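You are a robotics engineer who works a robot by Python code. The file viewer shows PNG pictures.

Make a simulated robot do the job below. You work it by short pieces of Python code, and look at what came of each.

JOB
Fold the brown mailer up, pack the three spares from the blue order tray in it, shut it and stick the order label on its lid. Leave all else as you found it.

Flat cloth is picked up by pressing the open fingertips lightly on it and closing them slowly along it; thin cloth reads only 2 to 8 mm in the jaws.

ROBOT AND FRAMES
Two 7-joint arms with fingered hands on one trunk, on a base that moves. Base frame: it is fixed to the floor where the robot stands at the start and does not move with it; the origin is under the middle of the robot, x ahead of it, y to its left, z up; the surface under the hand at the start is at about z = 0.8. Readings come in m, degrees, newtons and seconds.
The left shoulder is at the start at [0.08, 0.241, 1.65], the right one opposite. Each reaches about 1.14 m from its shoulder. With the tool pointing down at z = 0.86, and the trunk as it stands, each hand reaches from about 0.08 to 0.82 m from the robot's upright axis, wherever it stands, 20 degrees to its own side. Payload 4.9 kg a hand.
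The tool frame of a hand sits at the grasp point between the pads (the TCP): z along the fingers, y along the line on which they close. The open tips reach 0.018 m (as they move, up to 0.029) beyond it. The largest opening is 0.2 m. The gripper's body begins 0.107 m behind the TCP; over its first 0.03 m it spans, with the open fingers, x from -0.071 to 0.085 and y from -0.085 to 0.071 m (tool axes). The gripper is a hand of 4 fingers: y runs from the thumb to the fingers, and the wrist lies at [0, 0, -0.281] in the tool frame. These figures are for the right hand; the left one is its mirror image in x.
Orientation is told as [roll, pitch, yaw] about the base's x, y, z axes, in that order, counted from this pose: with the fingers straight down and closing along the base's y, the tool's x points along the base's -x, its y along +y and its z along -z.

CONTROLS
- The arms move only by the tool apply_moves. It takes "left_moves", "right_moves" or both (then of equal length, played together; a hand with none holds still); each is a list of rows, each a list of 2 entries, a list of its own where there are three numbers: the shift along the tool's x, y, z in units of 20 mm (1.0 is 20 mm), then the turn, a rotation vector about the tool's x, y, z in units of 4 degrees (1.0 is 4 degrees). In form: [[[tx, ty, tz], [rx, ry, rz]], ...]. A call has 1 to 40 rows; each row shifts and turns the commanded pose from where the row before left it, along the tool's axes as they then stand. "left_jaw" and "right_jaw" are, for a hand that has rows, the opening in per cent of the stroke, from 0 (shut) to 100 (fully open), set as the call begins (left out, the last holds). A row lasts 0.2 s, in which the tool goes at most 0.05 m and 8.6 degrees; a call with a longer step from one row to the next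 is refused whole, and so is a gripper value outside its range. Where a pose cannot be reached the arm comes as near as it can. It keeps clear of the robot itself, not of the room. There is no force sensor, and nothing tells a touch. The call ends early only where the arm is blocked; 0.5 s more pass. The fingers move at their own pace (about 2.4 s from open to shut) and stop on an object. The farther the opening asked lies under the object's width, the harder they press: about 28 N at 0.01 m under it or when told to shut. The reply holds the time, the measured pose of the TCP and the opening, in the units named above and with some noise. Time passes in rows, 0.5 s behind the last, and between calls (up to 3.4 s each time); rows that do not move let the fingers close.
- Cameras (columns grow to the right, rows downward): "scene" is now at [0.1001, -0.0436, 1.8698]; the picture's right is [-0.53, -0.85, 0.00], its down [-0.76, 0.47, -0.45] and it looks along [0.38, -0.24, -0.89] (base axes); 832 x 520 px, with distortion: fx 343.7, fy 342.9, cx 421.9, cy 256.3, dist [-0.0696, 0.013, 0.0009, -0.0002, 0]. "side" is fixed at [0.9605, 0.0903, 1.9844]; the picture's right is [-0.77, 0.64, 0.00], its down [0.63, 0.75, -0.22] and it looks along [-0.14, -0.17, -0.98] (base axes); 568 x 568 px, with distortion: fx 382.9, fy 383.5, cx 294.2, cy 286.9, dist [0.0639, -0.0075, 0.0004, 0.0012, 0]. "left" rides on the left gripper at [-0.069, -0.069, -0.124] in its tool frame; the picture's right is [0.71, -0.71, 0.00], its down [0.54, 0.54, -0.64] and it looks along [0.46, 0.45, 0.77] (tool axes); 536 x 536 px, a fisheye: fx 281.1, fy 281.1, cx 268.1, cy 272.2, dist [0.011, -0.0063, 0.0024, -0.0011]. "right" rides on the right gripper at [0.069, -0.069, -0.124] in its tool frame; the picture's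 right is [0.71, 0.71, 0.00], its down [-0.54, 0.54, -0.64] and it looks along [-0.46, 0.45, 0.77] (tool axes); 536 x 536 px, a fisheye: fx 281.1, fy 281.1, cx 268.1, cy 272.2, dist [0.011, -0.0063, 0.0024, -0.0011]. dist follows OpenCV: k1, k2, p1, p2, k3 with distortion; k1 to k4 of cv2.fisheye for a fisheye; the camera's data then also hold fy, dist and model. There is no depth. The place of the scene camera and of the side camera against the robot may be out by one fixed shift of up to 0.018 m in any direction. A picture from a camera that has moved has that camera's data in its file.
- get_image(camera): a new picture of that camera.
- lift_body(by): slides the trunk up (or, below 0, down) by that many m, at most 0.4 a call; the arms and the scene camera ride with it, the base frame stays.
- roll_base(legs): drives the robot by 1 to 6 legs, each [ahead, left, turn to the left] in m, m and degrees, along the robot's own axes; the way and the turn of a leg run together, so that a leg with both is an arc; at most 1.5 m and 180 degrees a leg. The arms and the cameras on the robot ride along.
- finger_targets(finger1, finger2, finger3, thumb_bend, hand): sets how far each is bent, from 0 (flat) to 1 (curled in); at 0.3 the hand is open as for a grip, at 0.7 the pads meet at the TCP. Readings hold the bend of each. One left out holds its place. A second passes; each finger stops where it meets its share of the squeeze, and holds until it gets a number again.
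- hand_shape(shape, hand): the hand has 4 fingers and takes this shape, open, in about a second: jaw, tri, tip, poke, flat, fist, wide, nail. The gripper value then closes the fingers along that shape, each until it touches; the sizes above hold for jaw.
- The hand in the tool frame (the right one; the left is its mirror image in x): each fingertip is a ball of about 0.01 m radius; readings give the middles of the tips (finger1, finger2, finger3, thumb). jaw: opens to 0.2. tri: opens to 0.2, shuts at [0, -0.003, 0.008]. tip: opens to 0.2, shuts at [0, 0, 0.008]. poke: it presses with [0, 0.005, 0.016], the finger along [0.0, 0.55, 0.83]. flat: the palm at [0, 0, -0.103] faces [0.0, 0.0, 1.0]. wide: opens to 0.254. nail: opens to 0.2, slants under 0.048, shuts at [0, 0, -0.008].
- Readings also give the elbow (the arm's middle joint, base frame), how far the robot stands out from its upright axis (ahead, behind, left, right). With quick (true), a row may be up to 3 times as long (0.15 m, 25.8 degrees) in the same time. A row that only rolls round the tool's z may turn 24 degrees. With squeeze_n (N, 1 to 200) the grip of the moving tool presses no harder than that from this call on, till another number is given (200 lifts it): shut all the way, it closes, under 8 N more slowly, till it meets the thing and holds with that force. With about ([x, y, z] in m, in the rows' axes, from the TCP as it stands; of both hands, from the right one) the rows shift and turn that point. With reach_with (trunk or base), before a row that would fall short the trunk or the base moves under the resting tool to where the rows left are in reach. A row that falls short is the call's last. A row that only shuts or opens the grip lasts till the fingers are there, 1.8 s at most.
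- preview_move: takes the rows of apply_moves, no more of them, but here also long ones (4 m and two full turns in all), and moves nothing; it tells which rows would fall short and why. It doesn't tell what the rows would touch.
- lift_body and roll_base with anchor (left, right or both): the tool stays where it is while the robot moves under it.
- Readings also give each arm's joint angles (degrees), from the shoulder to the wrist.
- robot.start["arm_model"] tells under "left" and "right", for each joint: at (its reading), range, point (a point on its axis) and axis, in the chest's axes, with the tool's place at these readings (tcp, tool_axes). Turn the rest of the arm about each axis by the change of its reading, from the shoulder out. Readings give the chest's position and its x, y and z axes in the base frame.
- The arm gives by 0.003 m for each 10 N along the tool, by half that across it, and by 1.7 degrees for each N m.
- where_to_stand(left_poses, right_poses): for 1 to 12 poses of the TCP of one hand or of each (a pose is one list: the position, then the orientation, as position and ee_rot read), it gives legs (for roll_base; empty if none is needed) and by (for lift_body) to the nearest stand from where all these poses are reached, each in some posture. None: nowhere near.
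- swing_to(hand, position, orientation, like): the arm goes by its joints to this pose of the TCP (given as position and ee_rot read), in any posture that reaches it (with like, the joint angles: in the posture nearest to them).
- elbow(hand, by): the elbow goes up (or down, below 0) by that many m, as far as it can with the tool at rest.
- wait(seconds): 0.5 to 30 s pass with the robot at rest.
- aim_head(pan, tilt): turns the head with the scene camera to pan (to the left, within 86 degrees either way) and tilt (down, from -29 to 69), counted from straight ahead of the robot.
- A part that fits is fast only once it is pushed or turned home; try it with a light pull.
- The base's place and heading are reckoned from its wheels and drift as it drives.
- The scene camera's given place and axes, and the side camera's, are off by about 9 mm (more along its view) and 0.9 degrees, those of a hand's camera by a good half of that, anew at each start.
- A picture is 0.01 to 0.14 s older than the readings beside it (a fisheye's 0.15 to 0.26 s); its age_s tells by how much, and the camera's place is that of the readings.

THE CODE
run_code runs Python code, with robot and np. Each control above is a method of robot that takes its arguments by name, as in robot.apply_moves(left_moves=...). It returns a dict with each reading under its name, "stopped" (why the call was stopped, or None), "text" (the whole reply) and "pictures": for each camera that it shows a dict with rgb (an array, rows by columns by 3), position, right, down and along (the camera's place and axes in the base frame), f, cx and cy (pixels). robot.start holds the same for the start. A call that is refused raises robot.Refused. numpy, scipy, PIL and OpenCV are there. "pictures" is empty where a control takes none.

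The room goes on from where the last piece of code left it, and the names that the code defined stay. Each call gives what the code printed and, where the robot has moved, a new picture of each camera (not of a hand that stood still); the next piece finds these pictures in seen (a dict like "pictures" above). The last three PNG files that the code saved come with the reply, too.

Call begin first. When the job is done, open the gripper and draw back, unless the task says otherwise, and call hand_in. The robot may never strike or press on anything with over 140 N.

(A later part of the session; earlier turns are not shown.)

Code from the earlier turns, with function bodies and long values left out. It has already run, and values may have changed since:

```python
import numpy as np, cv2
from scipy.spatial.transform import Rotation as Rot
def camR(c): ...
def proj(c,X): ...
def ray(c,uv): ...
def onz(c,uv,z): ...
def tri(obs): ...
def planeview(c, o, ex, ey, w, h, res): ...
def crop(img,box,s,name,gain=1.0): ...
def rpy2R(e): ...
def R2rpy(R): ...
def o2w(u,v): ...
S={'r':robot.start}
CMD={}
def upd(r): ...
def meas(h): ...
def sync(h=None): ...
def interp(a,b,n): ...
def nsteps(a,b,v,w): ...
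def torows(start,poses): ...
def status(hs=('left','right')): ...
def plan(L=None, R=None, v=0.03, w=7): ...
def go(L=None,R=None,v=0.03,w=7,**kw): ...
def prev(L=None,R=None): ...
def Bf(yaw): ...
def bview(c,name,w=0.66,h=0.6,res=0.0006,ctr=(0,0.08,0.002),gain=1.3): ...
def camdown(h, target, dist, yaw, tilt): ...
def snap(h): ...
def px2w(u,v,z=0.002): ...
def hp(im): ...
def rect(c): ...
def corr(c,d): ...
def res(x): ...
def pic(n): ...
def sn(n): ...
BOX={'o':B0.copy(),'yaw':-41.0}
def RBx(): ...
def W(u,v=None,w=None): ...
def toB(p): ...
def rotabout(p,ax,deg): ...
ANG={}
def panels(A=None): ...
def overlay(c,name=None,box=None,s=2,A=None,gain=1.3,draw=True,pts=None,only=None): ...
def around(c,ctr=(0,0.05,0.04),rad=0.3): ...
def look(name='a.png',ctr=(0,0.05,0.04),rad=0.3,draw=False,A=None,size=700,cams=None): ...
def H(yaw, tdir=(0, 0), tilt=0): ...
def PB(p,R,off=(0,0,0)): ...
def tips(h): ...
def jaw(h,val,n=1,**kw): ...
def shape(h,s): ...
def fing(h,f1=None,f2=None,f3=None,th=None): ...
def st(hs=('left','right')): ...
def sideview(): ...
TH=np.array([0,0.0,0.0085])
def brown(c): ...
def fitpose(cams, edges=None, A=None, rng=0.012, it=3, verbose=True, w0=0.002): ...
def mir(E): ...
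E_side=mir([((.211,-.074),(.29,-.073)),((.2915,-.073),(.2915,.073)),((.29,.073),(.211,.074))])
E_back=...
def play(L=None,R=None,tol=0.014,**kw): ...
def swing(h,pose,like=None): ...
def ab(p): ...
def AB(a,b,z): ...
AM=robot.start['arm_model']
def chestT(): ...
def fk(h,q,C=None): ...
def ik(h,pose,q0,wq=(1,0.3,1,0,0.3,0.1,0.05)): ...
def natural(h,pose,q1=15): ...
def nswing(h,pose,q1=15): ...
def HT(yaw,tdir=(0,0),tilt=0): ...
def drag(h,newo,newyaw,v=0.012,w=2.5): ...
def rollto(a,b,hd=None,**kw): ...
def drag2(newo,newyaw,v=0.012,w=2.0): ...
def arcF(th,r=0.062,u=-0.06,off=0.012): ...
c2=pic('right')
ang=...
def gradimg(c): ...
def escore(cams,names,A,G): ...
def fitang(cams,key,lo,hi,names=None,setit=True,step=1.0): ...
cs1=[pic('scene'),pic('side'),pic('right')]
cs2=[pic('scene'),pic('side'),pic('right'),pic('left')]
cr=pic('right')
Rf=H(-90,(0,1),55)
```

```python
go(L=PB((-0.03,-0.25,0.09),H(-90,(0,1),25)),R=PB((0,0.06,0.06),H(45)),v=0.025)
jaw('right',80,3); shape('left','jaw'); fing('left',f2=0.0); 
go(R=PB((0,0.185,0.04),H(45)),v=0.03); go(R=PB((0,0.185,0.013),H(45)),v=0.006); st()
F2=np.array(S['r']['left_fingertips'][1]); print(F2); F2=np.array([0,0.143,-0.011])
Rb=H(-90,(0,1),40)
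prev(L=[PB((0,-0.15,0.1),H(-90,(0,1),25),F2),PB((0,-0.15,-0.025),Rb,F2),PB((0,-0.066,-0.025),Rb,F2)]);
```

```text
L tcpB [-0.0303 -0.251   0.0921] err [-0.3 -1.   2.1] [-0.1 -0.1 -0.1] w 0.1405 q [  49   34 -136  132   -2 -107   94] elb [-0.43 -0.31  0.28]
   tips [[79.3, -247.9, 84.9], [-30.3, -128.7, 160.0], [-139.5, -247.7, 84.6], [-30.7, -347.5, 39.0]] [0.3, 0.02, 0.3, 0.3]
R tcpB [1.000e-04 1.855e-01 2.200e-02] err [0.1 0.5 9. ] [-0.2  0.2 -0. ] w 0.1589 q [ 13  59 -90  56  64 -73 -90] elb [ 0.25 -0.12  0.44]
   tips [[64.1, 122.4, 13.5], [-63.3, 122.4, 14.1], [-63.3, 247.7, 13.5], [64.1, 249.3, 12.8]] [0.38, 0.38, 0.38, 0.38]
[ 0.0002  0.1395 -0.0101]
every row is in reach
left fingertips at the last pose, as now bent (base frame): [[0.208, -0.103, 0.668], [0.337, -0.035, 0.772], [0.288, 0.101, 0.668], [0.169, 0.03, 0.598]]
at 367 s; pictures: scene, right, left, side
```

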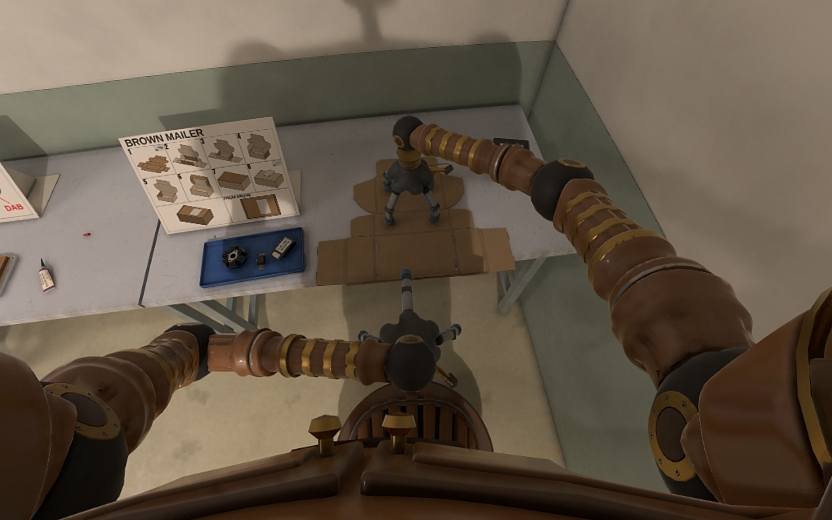

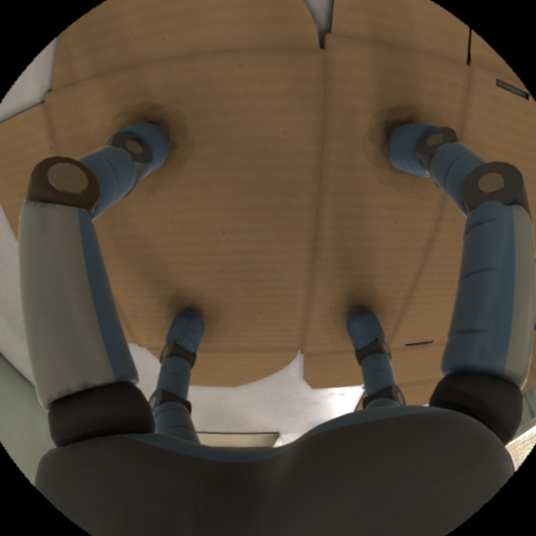

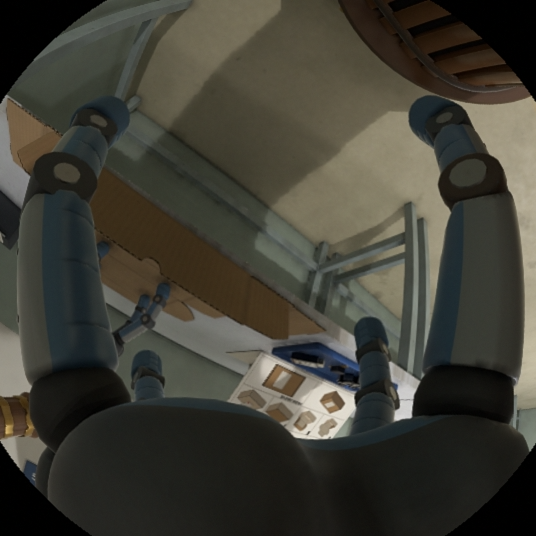

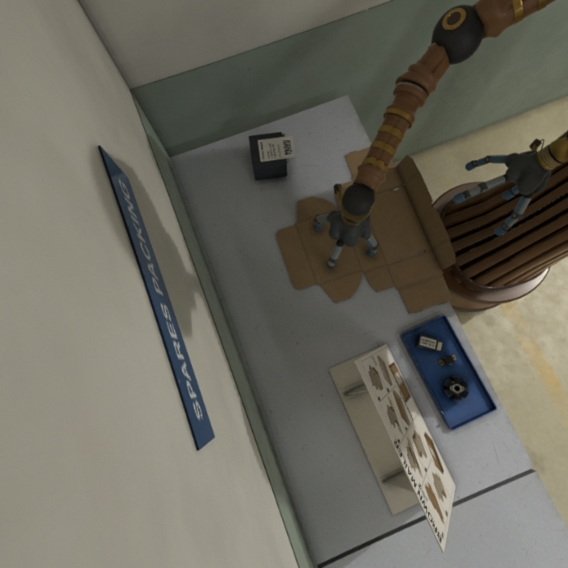

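```python
go(L=[PB((0,-0.15,0.1),H(-90,(0,1),25),F2),PB((0,-0.15,-0.025),Rb,F2)],v=0.025)
go(L=PB((0,-0.065,-0.022),Rb,F2),v=0.015); st(['left'])
def arcBase(ph):
    t=np.radians(ph); r=0.143-0.013*min(1,max(ph,0)/30); off=0.012
    return PB((0,0.079-r*np.cos(t)-off*np.sin(t),0.001+r*np.sin(t)-off*np.cos(t)),H(-90,(0,1),40-0.36*max(ph,0)),F2)
play(L=[arcBase(p) for p in range(-3,46,3)]); st(); look('a.png',rad=0.3)
play(L=[arcBase(p) for p in range(48,79,3)]); st(); look('b.png',rad=0.3)
```

```text
L tcpB [ 1.000e-04 -1.686e-01 -1.217e-01] err [ 0.1 -1.1  0.6] [-0.2  0.3  0.2] w 0.1405 q [  36   30 -136   92  -19  -81  108] elb [-0.37 -0.31  0.26]
   tips [[109.6, -163.1, -128.5], [0.2, -67.9, -24.6], [-109.2, -164.1, -127.4], [-0.4, -248.2, -197.8]] [0.3, 0.02, 0.3, 0.3]
L tcpB [-0.0003 -0.1481  0.0169] err [-0.3 -0.3  0.2] [-0.  0. -0.] w 0.1405 q [  41   36 -123  114    6  -93   90] elb [-0.41 -0.27  0.29]
   tips [[109.2, -144.9, 9.5], [2.9, -27.0, 77.3], [-109.6, -145.1, 9.6], [-0.7, -245.6, -34.3]] [0.3, 0.13, 0.3, 0.3]
R tcpB [-0.0012  0.1853  0.0222] err [-1.2  0.3  9.2] [-0.1  0.1 -0.3] w 0.1609 q [ 13  59 -90  56  64 -73 -90] elb [ 0.25 -0.12  0.44]
   tips [[63.1, 120.3, 14.3], [-65.3, 121.3, 14.4], [-64.2, 249.5, 14.8], [63.2, 248.7, 13.2]] [0.38, 0.38, 0.38, 0.38]
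L tcpB [-0.0002 -0.0983  0.0861] err [-0.2 -0.9  0.7] [-0.   0.3 -0.1] w 0.1404 q [  36   38 -103  115   25 -100   79] elb [-0.4  -0.24  0.31]
   tips [[109.3, -96.9, 77.6], [-3.5, 36.2, 123.2], [-109.5, -96.7, 78.9], [-0.9, -204.3, 56.1]] [0.3, 0.09, 0.3, 0.3]
R tcpB [-0.0007  0.1853  0.0221] err [-0.7  0.3  9.1] [-0.1  0.1 -0.3] w 0.1603 q [ 13  59 -90  56  64 -73 -90] elb [ 0.25 -0.12  0.44]
   tips [[62.3, 121.8, 13.9], [-64.8, 121.4, 14.2], [-63.7, 249.6, 14.7], [63.7, 248.8, 13.2]] [0.38, 0.38, 0.38, 0.38]
at 378 s; pictures: scene, left, side, a.png, b.png
```

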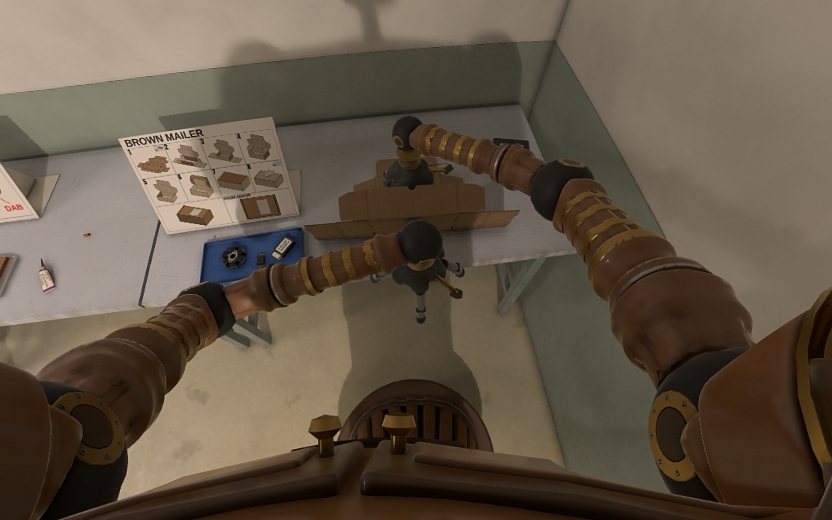

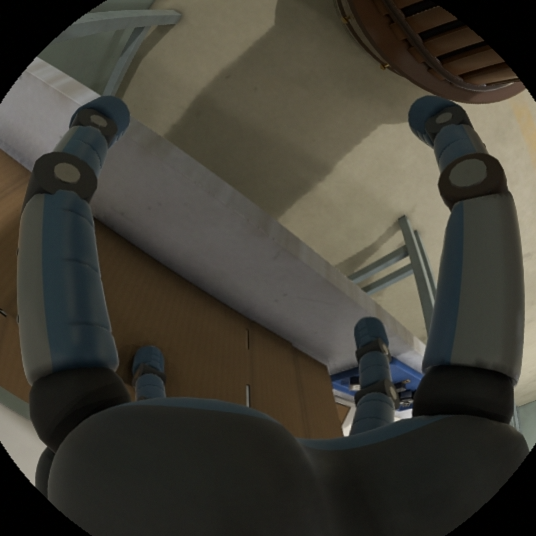

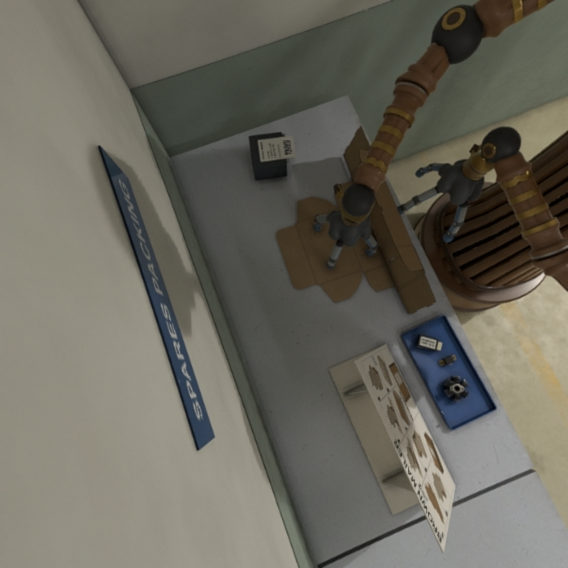

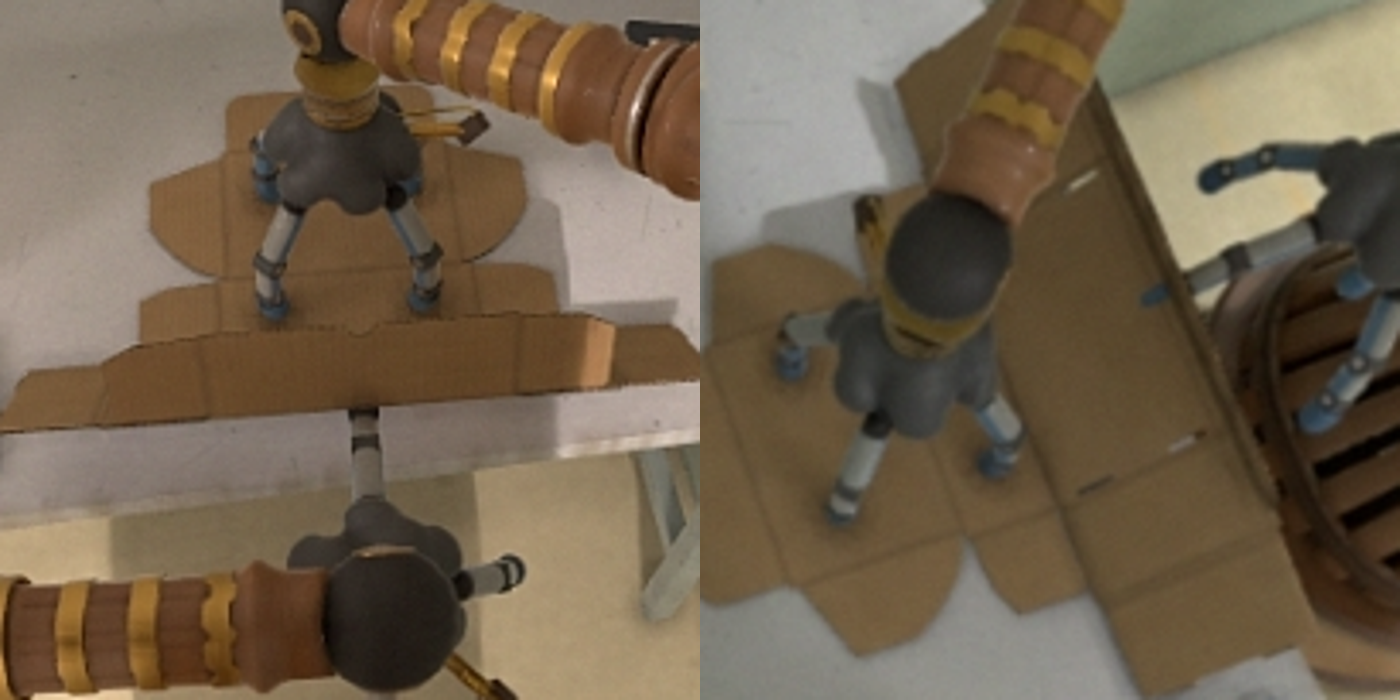

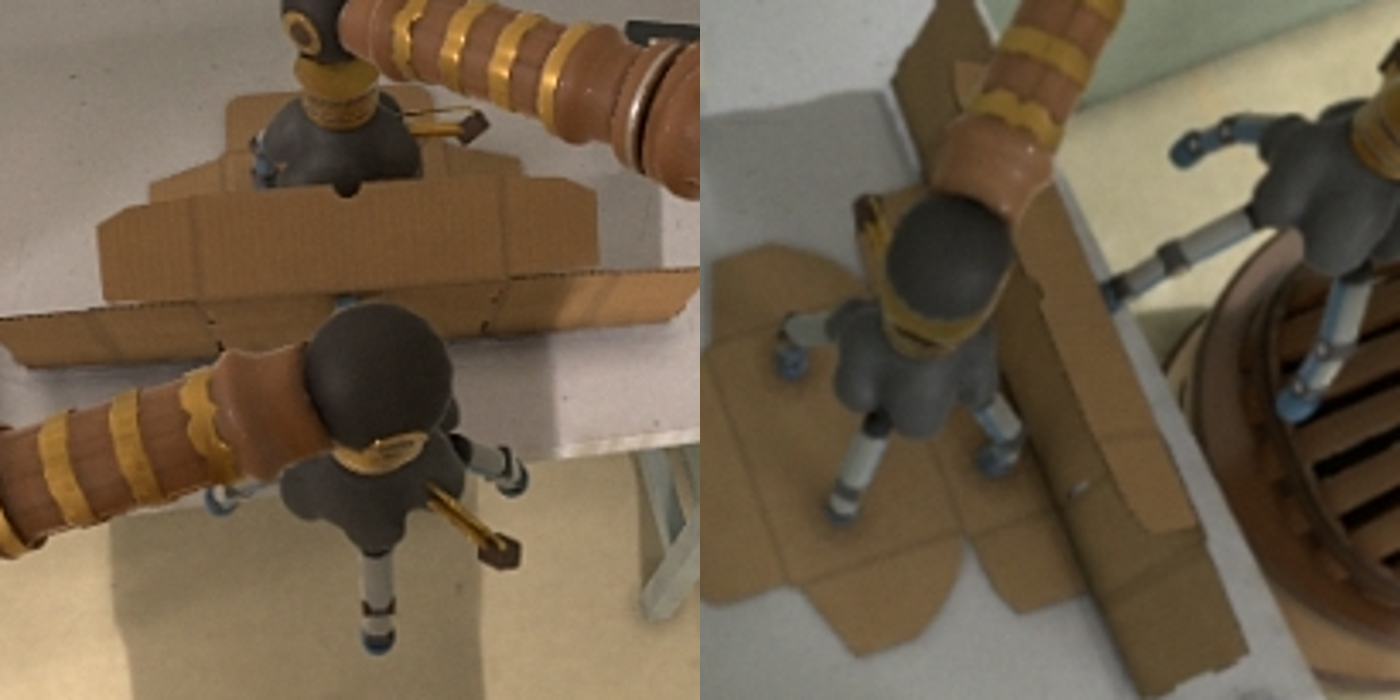

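```python
play(L=[arcBase(p) for p in range(80,87,2)]); st(); look('a.png',rad=0.3)
play(L=[arcBase(p) for p in range(82,33,-4)]); 
def overlay_tilt(ph):
    pass
# the floor's slope from its corners
cd,cs_=pic('side'),pic('scene'); look('b.png',rad=0.3,cams={'side':cd,'scene':cs_})
c=pic('left'); 
```

```text
L tcpB [ 0.0003 -0.0829  0.0981] err [ 0.3 -1.4  1.6] [ 0.1 -0.  -0. ] w 0.1405 q [  34   38  -98  113   30 -101   77] elb [-0.4  -0.23  0.31]
   tips [[109.8, -81.7, 90.1], [-6.3, 54.4, 129.9], [-109.0, -81.8, 90.3], [-0.1, -190.2, 73.3]] [0.3, 0.0, 0.3, 0.3]
R tcpB [-0.0003  0.1851  0.0213] err [-0.3  0.1  8.3] [-0.2  0.2 -0.3] w 0.1602 q [ 13  59 -90  56  64 -73 -90] elb [ 0.25 -0.12  0.44]
   tips [[62.8, 121.5, 13.1], [-63.5, 122.4, 12.8], [-62.3, 249.0, 13.3], [64.1, 248.5, 12.1]] [0.38, 0.38, 0.38, 0.38]
at 383 s; pictures: scene, left, side, a.png, b.png
```

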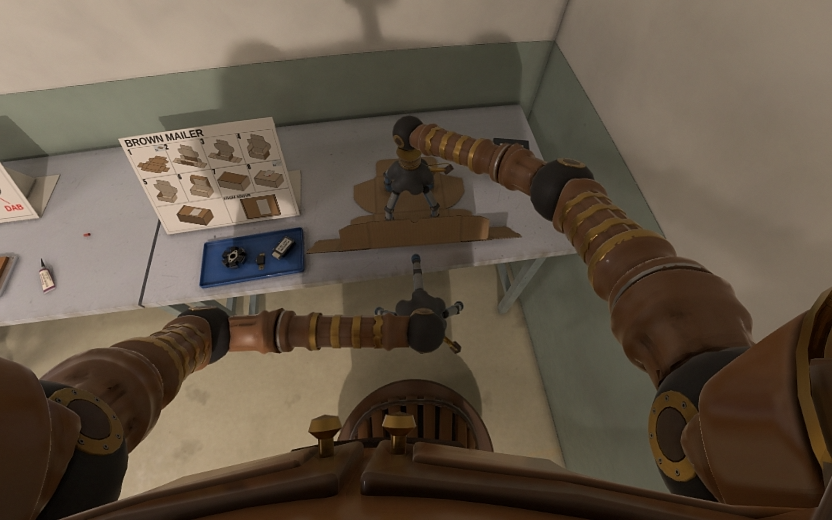

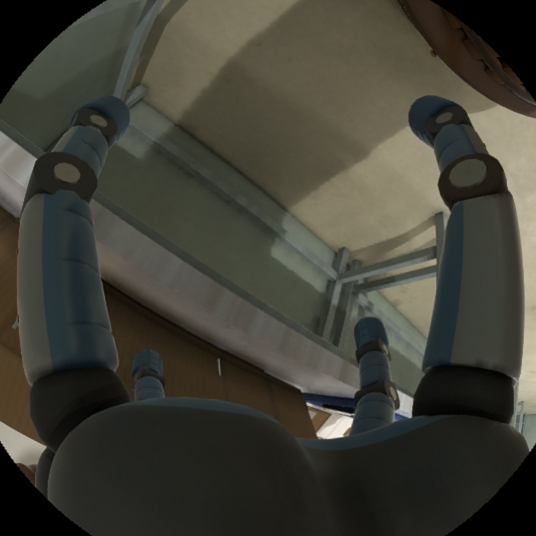

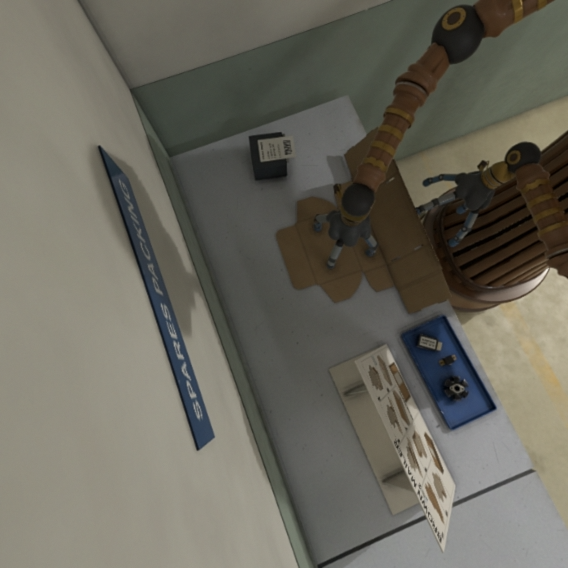

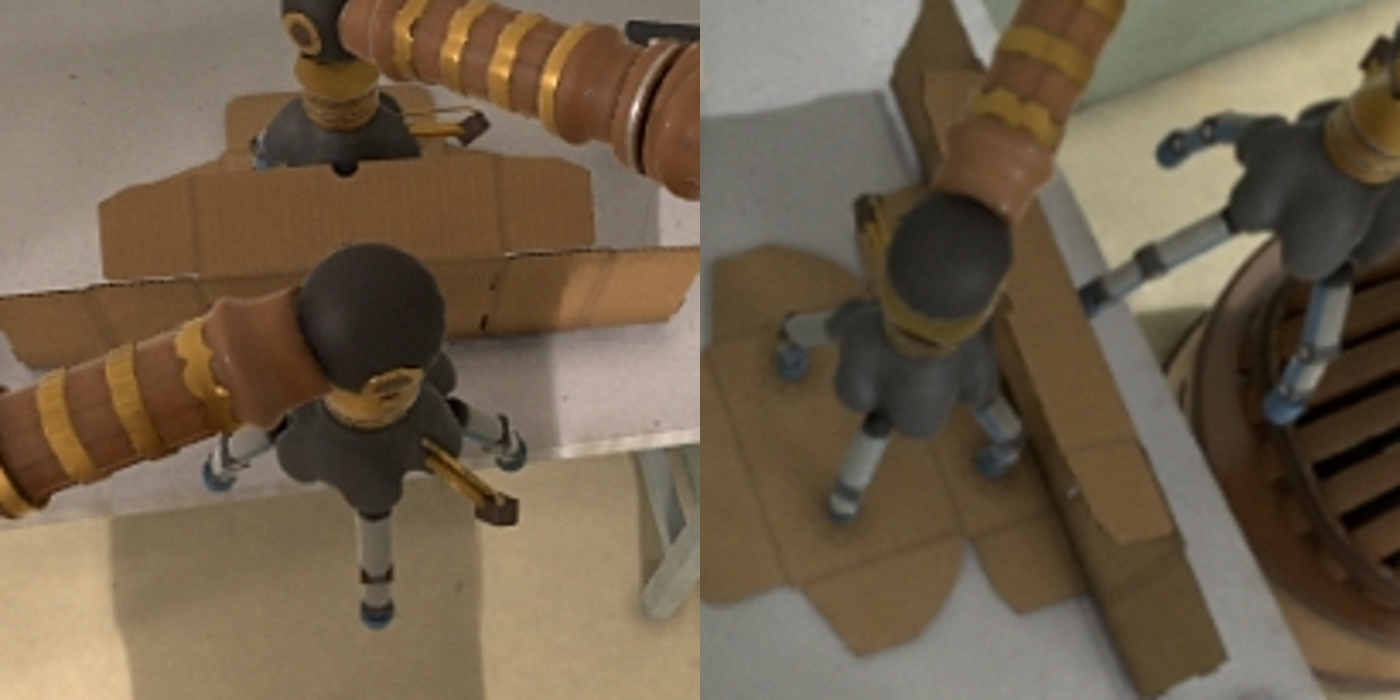

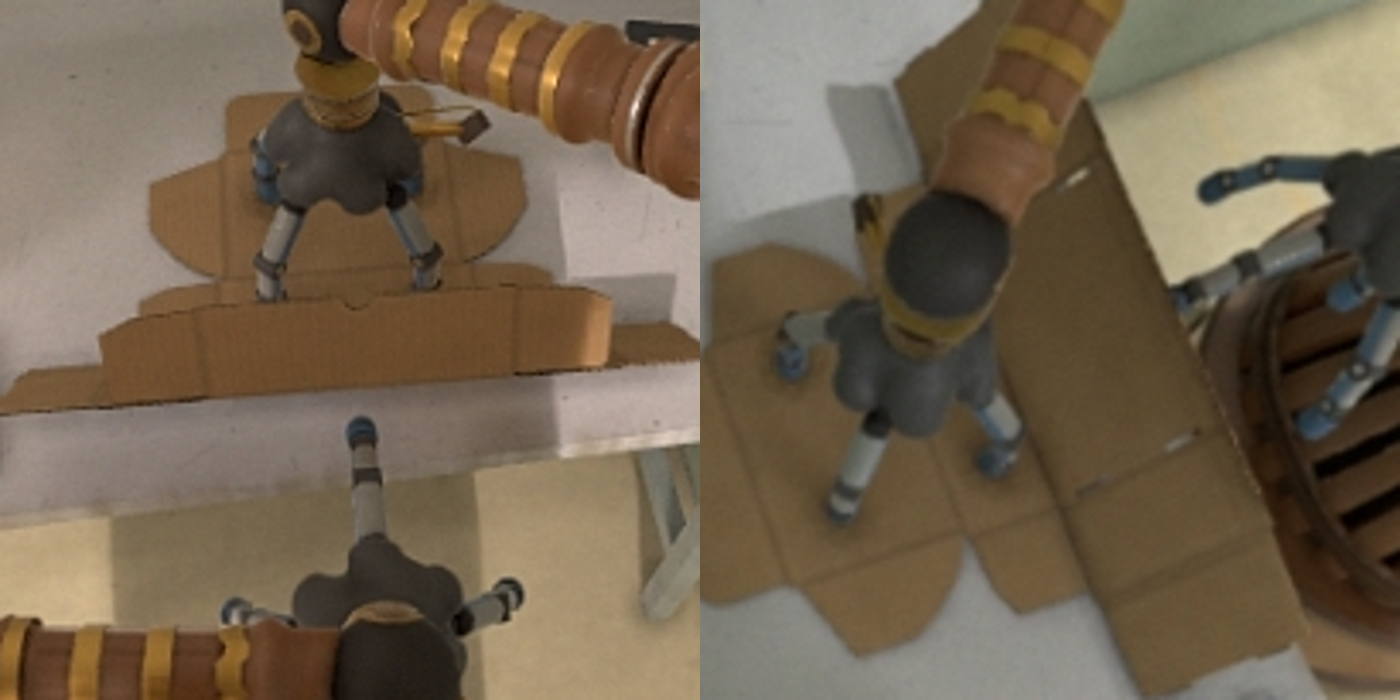

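```python
def st(hs=('left','right')):
    r=S['r']
    for h in hs:
        p,R=meas(h); e=RBx().T@(p-CMD[h][0])*1000; a=RBx().T@np.degrees(Rot.from_matrix(R@CMD[h][1].T).as_rotvec())
        print(h[0].upper(),'tcpB',np.round(toB(p),4),'err',np.round(e,1),np.round(a,1),'w',r[h+'_width'],'q',np.round(r[h+'_joint angles']).astype(int),'elb ab',np.round(ab(np.array(r[h+'_elbow'])),2))
        print('   tips',np.round(tips(h)*1000).astype(int).tolist(),r[h+'_bend'])
go(R=[PB((0,0.20,0.06),H(45)),PB((0.05,0.22,0.25),H(45))],L=PB((0.0,-0.2,0.08),H(-90,(0,1),25)),v=0.025)
shape('left','flat'); jaw('right',0,5)
go(R=PB((0.26,0.12,0.27),H(45)),v=0.03); st()
print(S['r']['left_fingertips'])
look('a.png',rad=0.3)
F13=np.array([0,0.004,0.019]); Rh=H(-90,(0,1),40)
prev(L=[PB((0.04,-0.12,0.24),Rh,F13),PB((0.04,0.10,0.22),Rh,F13),PB((0.04,-0.005,0.012),Rh,F13)]);
```

```text
NOTE ['stopped in row 8 (right hand): the arm was blocked; the commanded pose is now the measured one']
STOPPED stopped in row 8 (right hand): the arm was blocked; the commanded pose is now the measured one
L tcpB [ 0.0006 -0.1999  0.0801] err [0.6 0.1 0.1] [0.1 0.1 0.1] w 0.0001 q [  41   35 -126  126    2 -104   93] elb ab [0.14 0.49 1.09]
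   tips [[32, -186, 65], [-1, -155, 78], [-31, -188, 65], [1, -179, 100]] [0.57, 0.53, 0.57, 0.75]
R tcpB [0.2545 0.1207 0.2699] err [-5.5  0.7 -0.1] [ 0.1 -0.  -0.2] w 0.0 q [ 51  72 -88  98  72 -94 -91] elb ab [ 0.15 -0.43  1.33]
   tips [[261, 114, 261], [248, 114, 261], [248, 127, 260], [261, 127, 262]] [0.69, 0.7, 0.69, 0.7]
Traceback (most recent call last):
  File "code47", line 10, in <module>
    go(R=PB((0.26,0.12,0.27),H(45)),v=0.03); st()
    ~~^^^^^^^^^^^^^^^^^^^^^^^^^^^^^^^^^^^^^
RuntimeError: stopped
at 395 s; pictures: scene, right, left, side
```

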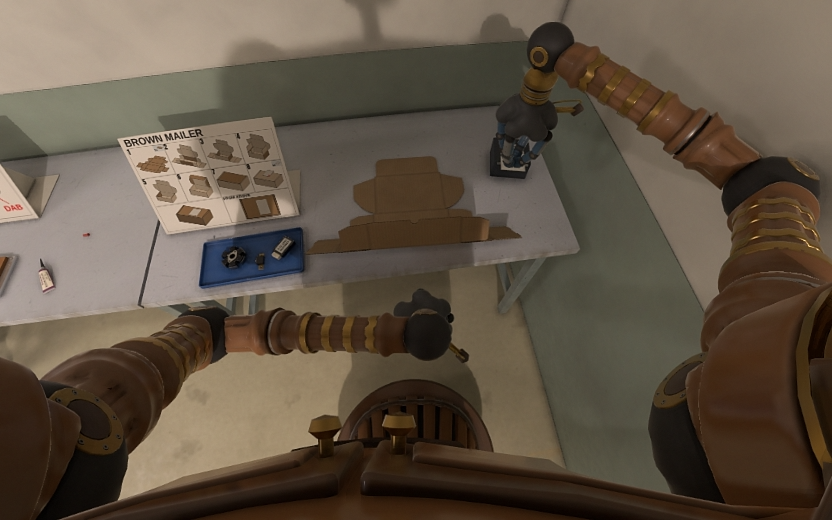

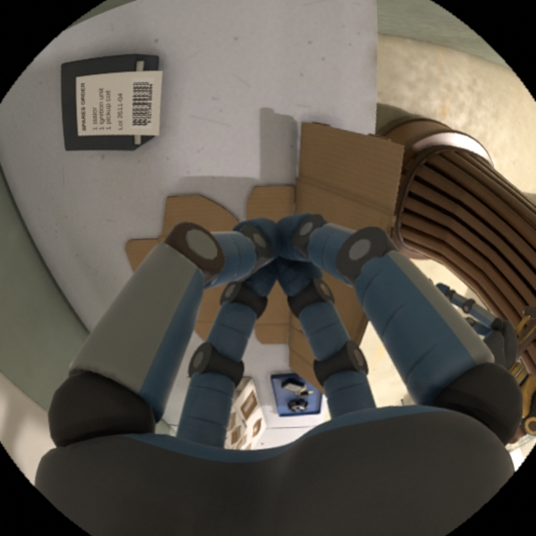

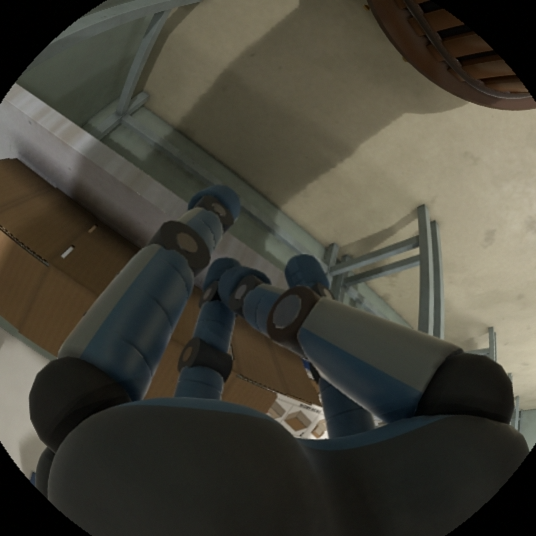

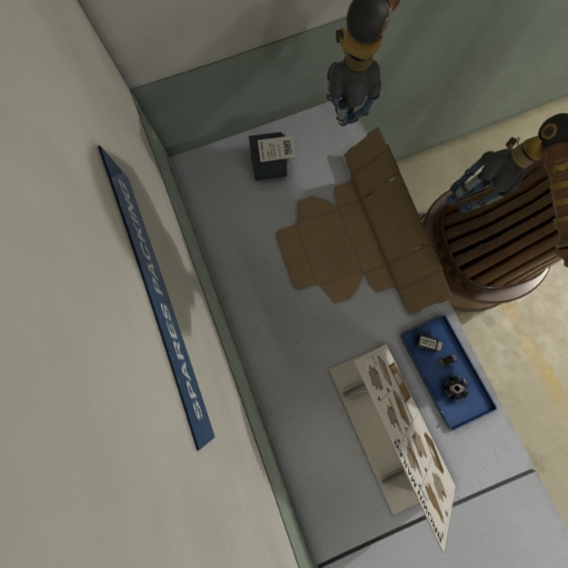

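```python
go(R=PB((0.12,0.14,0.24),H(45)),v=0.02); st(['right'])
r=upd(robot.elbow(hand='right',by=-0.12)); print(r['stopped']); sync('right'); st(['right'])
guard = r'''
def simulate(h,poses):
    q=np.array(S['r'][h+'_joint angles'],float); C=chestT(); rg=np.array(AM[h]['range'],float); out=[]
    p0,R0_,_=fk(h,q,C); off=meas(h)[0]-p0
    for pose in poses:
        for it in range(3):
            p,R,pts=fk(h,q,C); e=np.concatenate([pose[0]-off-p,0.3*Rot.from_matrix(pose[1]@R.T).as_rotvec()]); J=np.zeros((6,7))
            for j in range(7):
                qq=q.copy(); qq[j]+=0.5; p2,R2,_=fk(h,qq,C); J[:,j]=np.concatenate([p2-p,0.3*Rot.from_matrix(R2@R.T).as_rotvec()])/0.5
            dq=J.T@np.linalg.solve(J@J.T+1e-8*np.eye(6),e); q=np.clip(q+np.clip(dq,-15,15),rg[:,0],rg[:,1])
        p,R,pts=fk(h,q,C); out.append((q.copy(),ab(pts[3]),ab(pts[5]),np.linalg.norm(pose[0]-off-p)))
    return out
_play0=play
def play(L=None,R=None,**kw):
    if R:
        k=max(1,len(R)//8); o=simulate('right',list(R[k-1::k])+[R[-1]]); b=min(x[1][1] for x in o); bw=min(x[2][1] for x in o)
        if b<-0.355 or bw<-0.40: raise RuntimeError('right elbow/wrist would come near the wall: %.3f %.3f'%(b,bw))
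    r=_play0(L,R,**kw)
    if R and ab(np.array(r['right_elbow']))[1]<-0.34: print('WARN right elbow b',ab(np.array(r['right_elbow'])))
    return r
def sim(h,wps):
    pl,pr=plan(wps if h=='left' else None,wps if h=='right' else None,0.04,10); o=simulate(h,pl or pr)
    for x in o[::max(1,len(o)//5)]+[o[-1]]: print(np.round(x[0]).astype(int),'elb',np.round(x[1],2),'wr',np.round(x[2],2),round(x[3],4))
'''
open('g.py','w').write(guard); exec(guard)
sim('right',[PB((0.22,0.12,0.24),H(45))])
```

```text
R tcpB [0.1178 0.1407 0.2378] err [-2.2  0.7 -2.2] [0.4 0.1 0.2] w 0.0 q [ 37  70 -87  92  69 -93 -82] elb ab [ 0.23 -0.35  1.31]
   tips [[125, 134, 228], [112, 134, 229], [111, 147, 228], [124, 147, 230]] [0.69, 0.7, 0.69, 0.7]
None
R tcpB [0.1178 0.1403 0.2376] err [0. 0. 0.] [0. 0. 0.] w 0.0 q [  31   50  -63   92   47 -112  -94] elb ab [ 0.19 -0.28  1.19]
   tips [[125, 134, 228], [112, 133, 229], [111, 147, 228], [124, 146, 229]] [0.69, 0.7, 0.69, 0.7]
[  35   49  -63   94   47 -112  -97] elb [ 0.18 -0.29  1.19] wr [ 0.52 -0.09  1.32] 0.0
[  38   48  -64   96   47 -113  -99] elb [ 0.16 -0.31  1.19] wr [ 0.51 -0.13  1.32] 0.0
[  42   48  -64   97   47 -114 -102] elb [ 0.15 -0.32  1.18] wr [ 0.5  -0.16  1.32] 0.0
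[  42   48  -64   97   47 -114 -102] elb [ 0.15 -0.32  1.18] wr [ 0.5  -0.16  1.32] 0.0
at 399 s; pictures: scene, right, side
```

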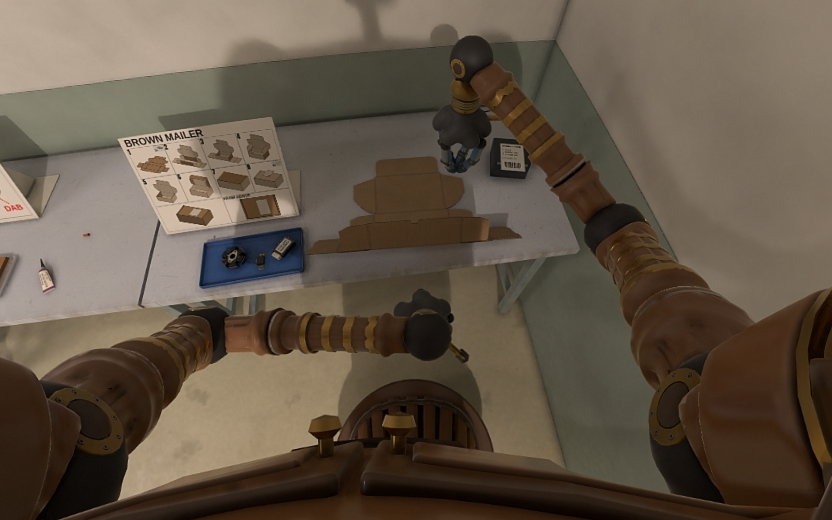

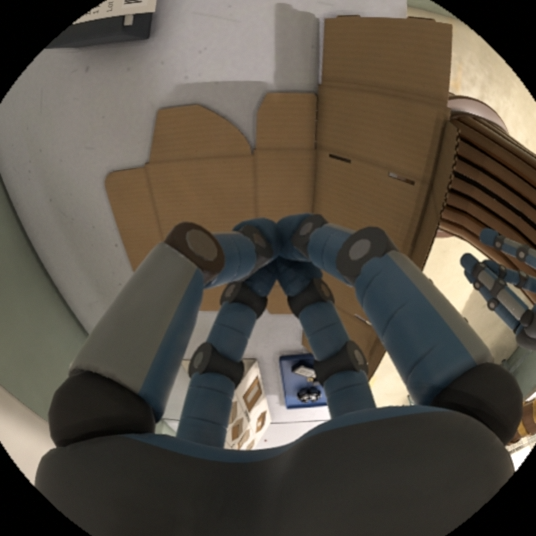

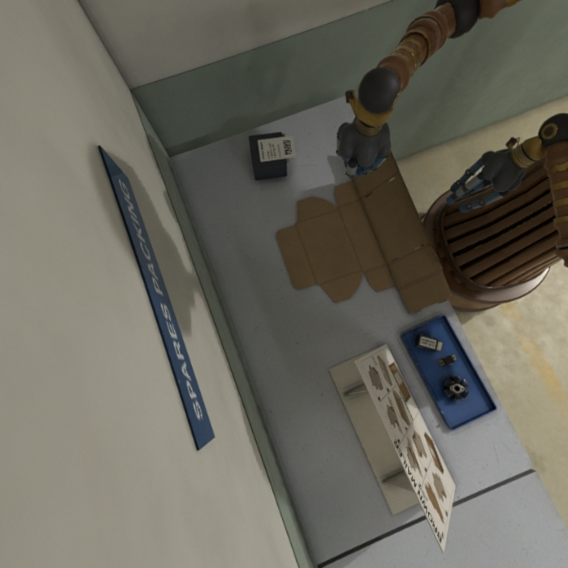

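```python
F13=np.array([0,0.004,0.019]); Rh=H(-90,(0,1),40)
go(L=[PB((0.04,-0.16,0.20),Rh,F13),PB((0.06,-0.10,0.25),Rh,F13)],v=0.03)
rollto(-0.08,0.21,hd=-20); upd(robot.lift_body(by=0.03)); sync(); st()
sim('right',[PB((0.24,0.25,0.24),H(45))])
sim('left',[PB((0.04,0.10,0.22),Rh,F13),PB((0.04,-0.005,0.012),Rh,F13)])
```

```text
base None [-0.0113, 0.223, -19.7] [-0.07929354  0.20873242]
L tcpB [-0.0323 -0.0229  0.2921] err [0. 0. 0.] [0. 0. 0.] w 0.0001 q [   9    9  -74  131  -30 -113   50] elb ab [0.1  0.42 1.06]
   tips [[-2, -4, 281], [-37, 21, 302], [-64, -10, 280], [-33, -8, 317]] [0.57, 0.53, 0.57, 0.75]
R tcpB [0.0133 0.2361 0.2689] err [0. 0. 0.] [0. 0. 0.] w 0.0 q [  31   50  -63   92   47 -112  -94] elb ab [ 0.31 -0.2   1.22]
   tips [[21, 230, 260], [8, 229, 260], [7, 242, 259], [19, 243, 261]] [0.69, 0.7, 0.69, 0.7]
[  34   49  -63   93   46 -111  -97] elb [ 0.3  -0.21  1.22] wr [0.63 0.   1.35] 0.0
[  38   49  -63   92   46 -111 -100] elb [ 0.28 -0.23  1.22] wr [ 0.63 -0.03  1.34] 0.0
[  41   49  -64   92   46 -111 -103] elb [ 0.27 -0.24  1.22] wr [ 0.63 -0.07  1.34] 0.0
[  44   49  -64   91   46 -110 -106] elb [ 0.26 -0.26  1.22] wr [ 0.63 -0.11  1.33] 0.0
[  47   49  -64   89   46 -109 -110] elb [ 0.25 -0.27  1.22] wr [ 0.63 -0.15  1.33] 0.0
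[  50   50  -64   87   46 -108 -113] elb [ 0.24 -0.29  1.22] wr [ 0.63 -0.19  1.32] 0.0
[  50   50  -64   87   46 -108 -113] elb [ 0.24 -0.29  1.22] wr [ 0.63 -0.19  1.32] 0.0
[   7   13  -71  126  -26 -111   54] elb [0.13 0.42 1.07] wr [0.22 0.09 1.29] 0.0
[   2   20  -67  115  -19 -105   58] elb [0.18 0.41 1.08] wr [0.27 0.05 1.26] 0.0
[  2  18 -68 109 -19 -98  61] elb [0.17 0.41 1.08] wr [0.28 0.03 1.22] 0.0
[  7  10 -73 105 -26 -90  61] elb [0.1  0.42 1.06] wr [0.24 0.04 1.15] 0.0
[ 13   0 -75  99 -35 -79  61] elb [0.03 0.41 1.05] wr [0.21 0.04 1.08] 0.0
[ 14  -4 -74  96 -39 -74  62] elb [-0.    0.41  1.05] wr [0.19 0.04 1.04] 0.0
at 406 s; pictures: scene, right, left, side
```

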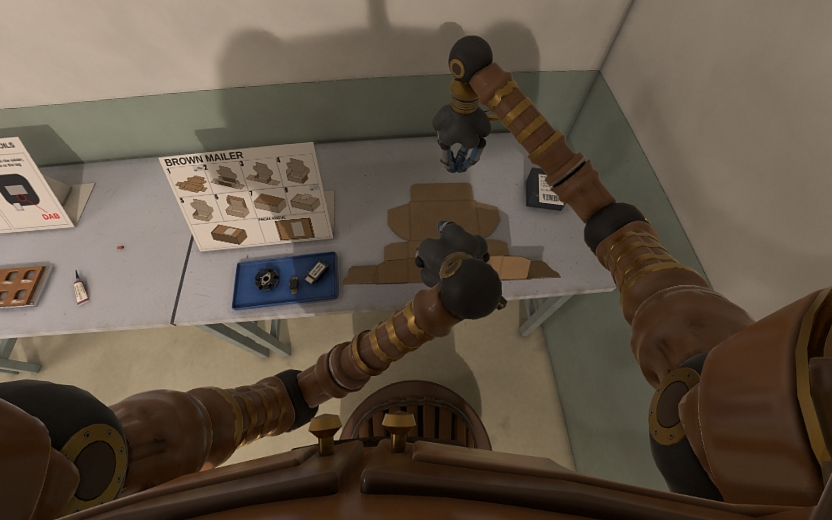

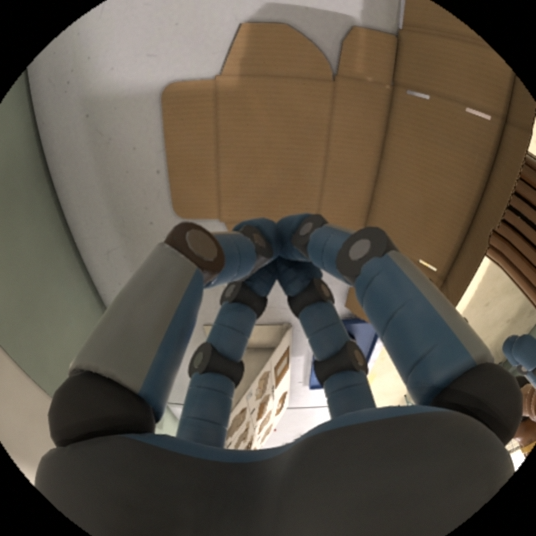

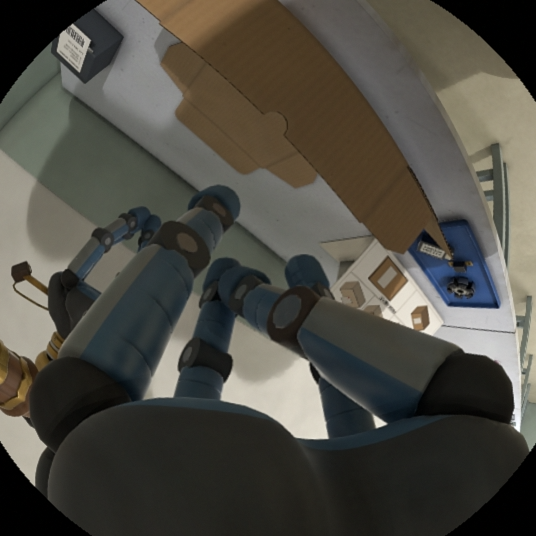

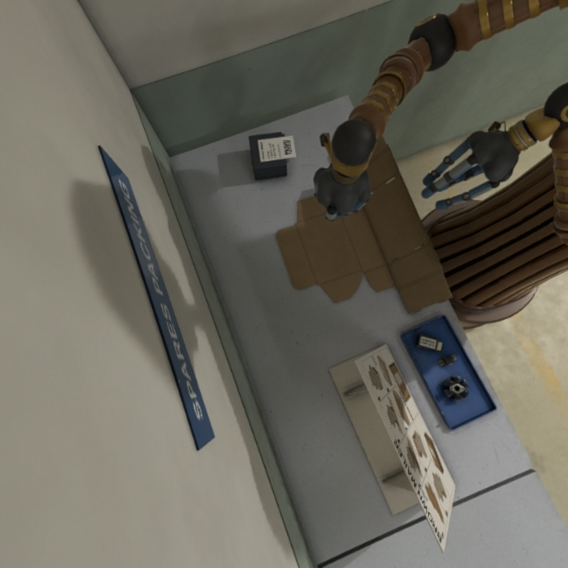

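```python
go(R=PB((0.24,0.25,0.26),H(45)),v=0.03)
def rock(ph):
    t=np.radians(ph); d=np.array([-0.189,0.073]); c,s=np.cos(t),np.sin(t)
    e=np.array([0.079+d[0]*c+d[1]*s,-d[0]*s+d[1]*c])   # top edge of the front wall
    return PB((0.04,e[0]+0.085,e[1]-0.035),Rh,F13)
go(L=[PB((0.04,0.085,0.26),Rh,F13),PB((0.04,0.085,0.185),Rh,F13)],v=0.02)
play(L=[rock(p) for p in range(46,19,-3)]); st(['left']); look('a.png',rad=0.3)
play(L=[rock(p) for p in range(19,-1,-3)]); st(['left']); look('b.png',rad=0.3,draw=True,A={'B':42})
```

```text
L tcpB [0.0427 0.0006 0.1162] err [ 2.7 -0.2  0.7] [-0.1 -0.1  0.3] w 0.0001 q [  7   4 -71 106 -32 -87  60] elb ab [0.06 0.41 1.05]
   tips [[74, 18, 105], [41, 45, 126], [11, 16, 105], [43, 15, 141]] [0.57, 0.53, 0.57, 0.77]
L tcpB [ 0.0422 -0.039   0.0523] err [ 2.2 -0.  -1. ] [-0.1 -0.1  0.3] w 0.0001 q [ 11  -7 -70 101 -40 -76  59] elb ab [-0.02  0.41  1.05]
   tips [[74, -22, 41], [40, 5, 62], [11, -24, 41], [42, -24, 77]] [0.57, 0.53, 0.57, 0.77]
at 414 s; pictures: scene, right, left, side, a.png, b.png
```

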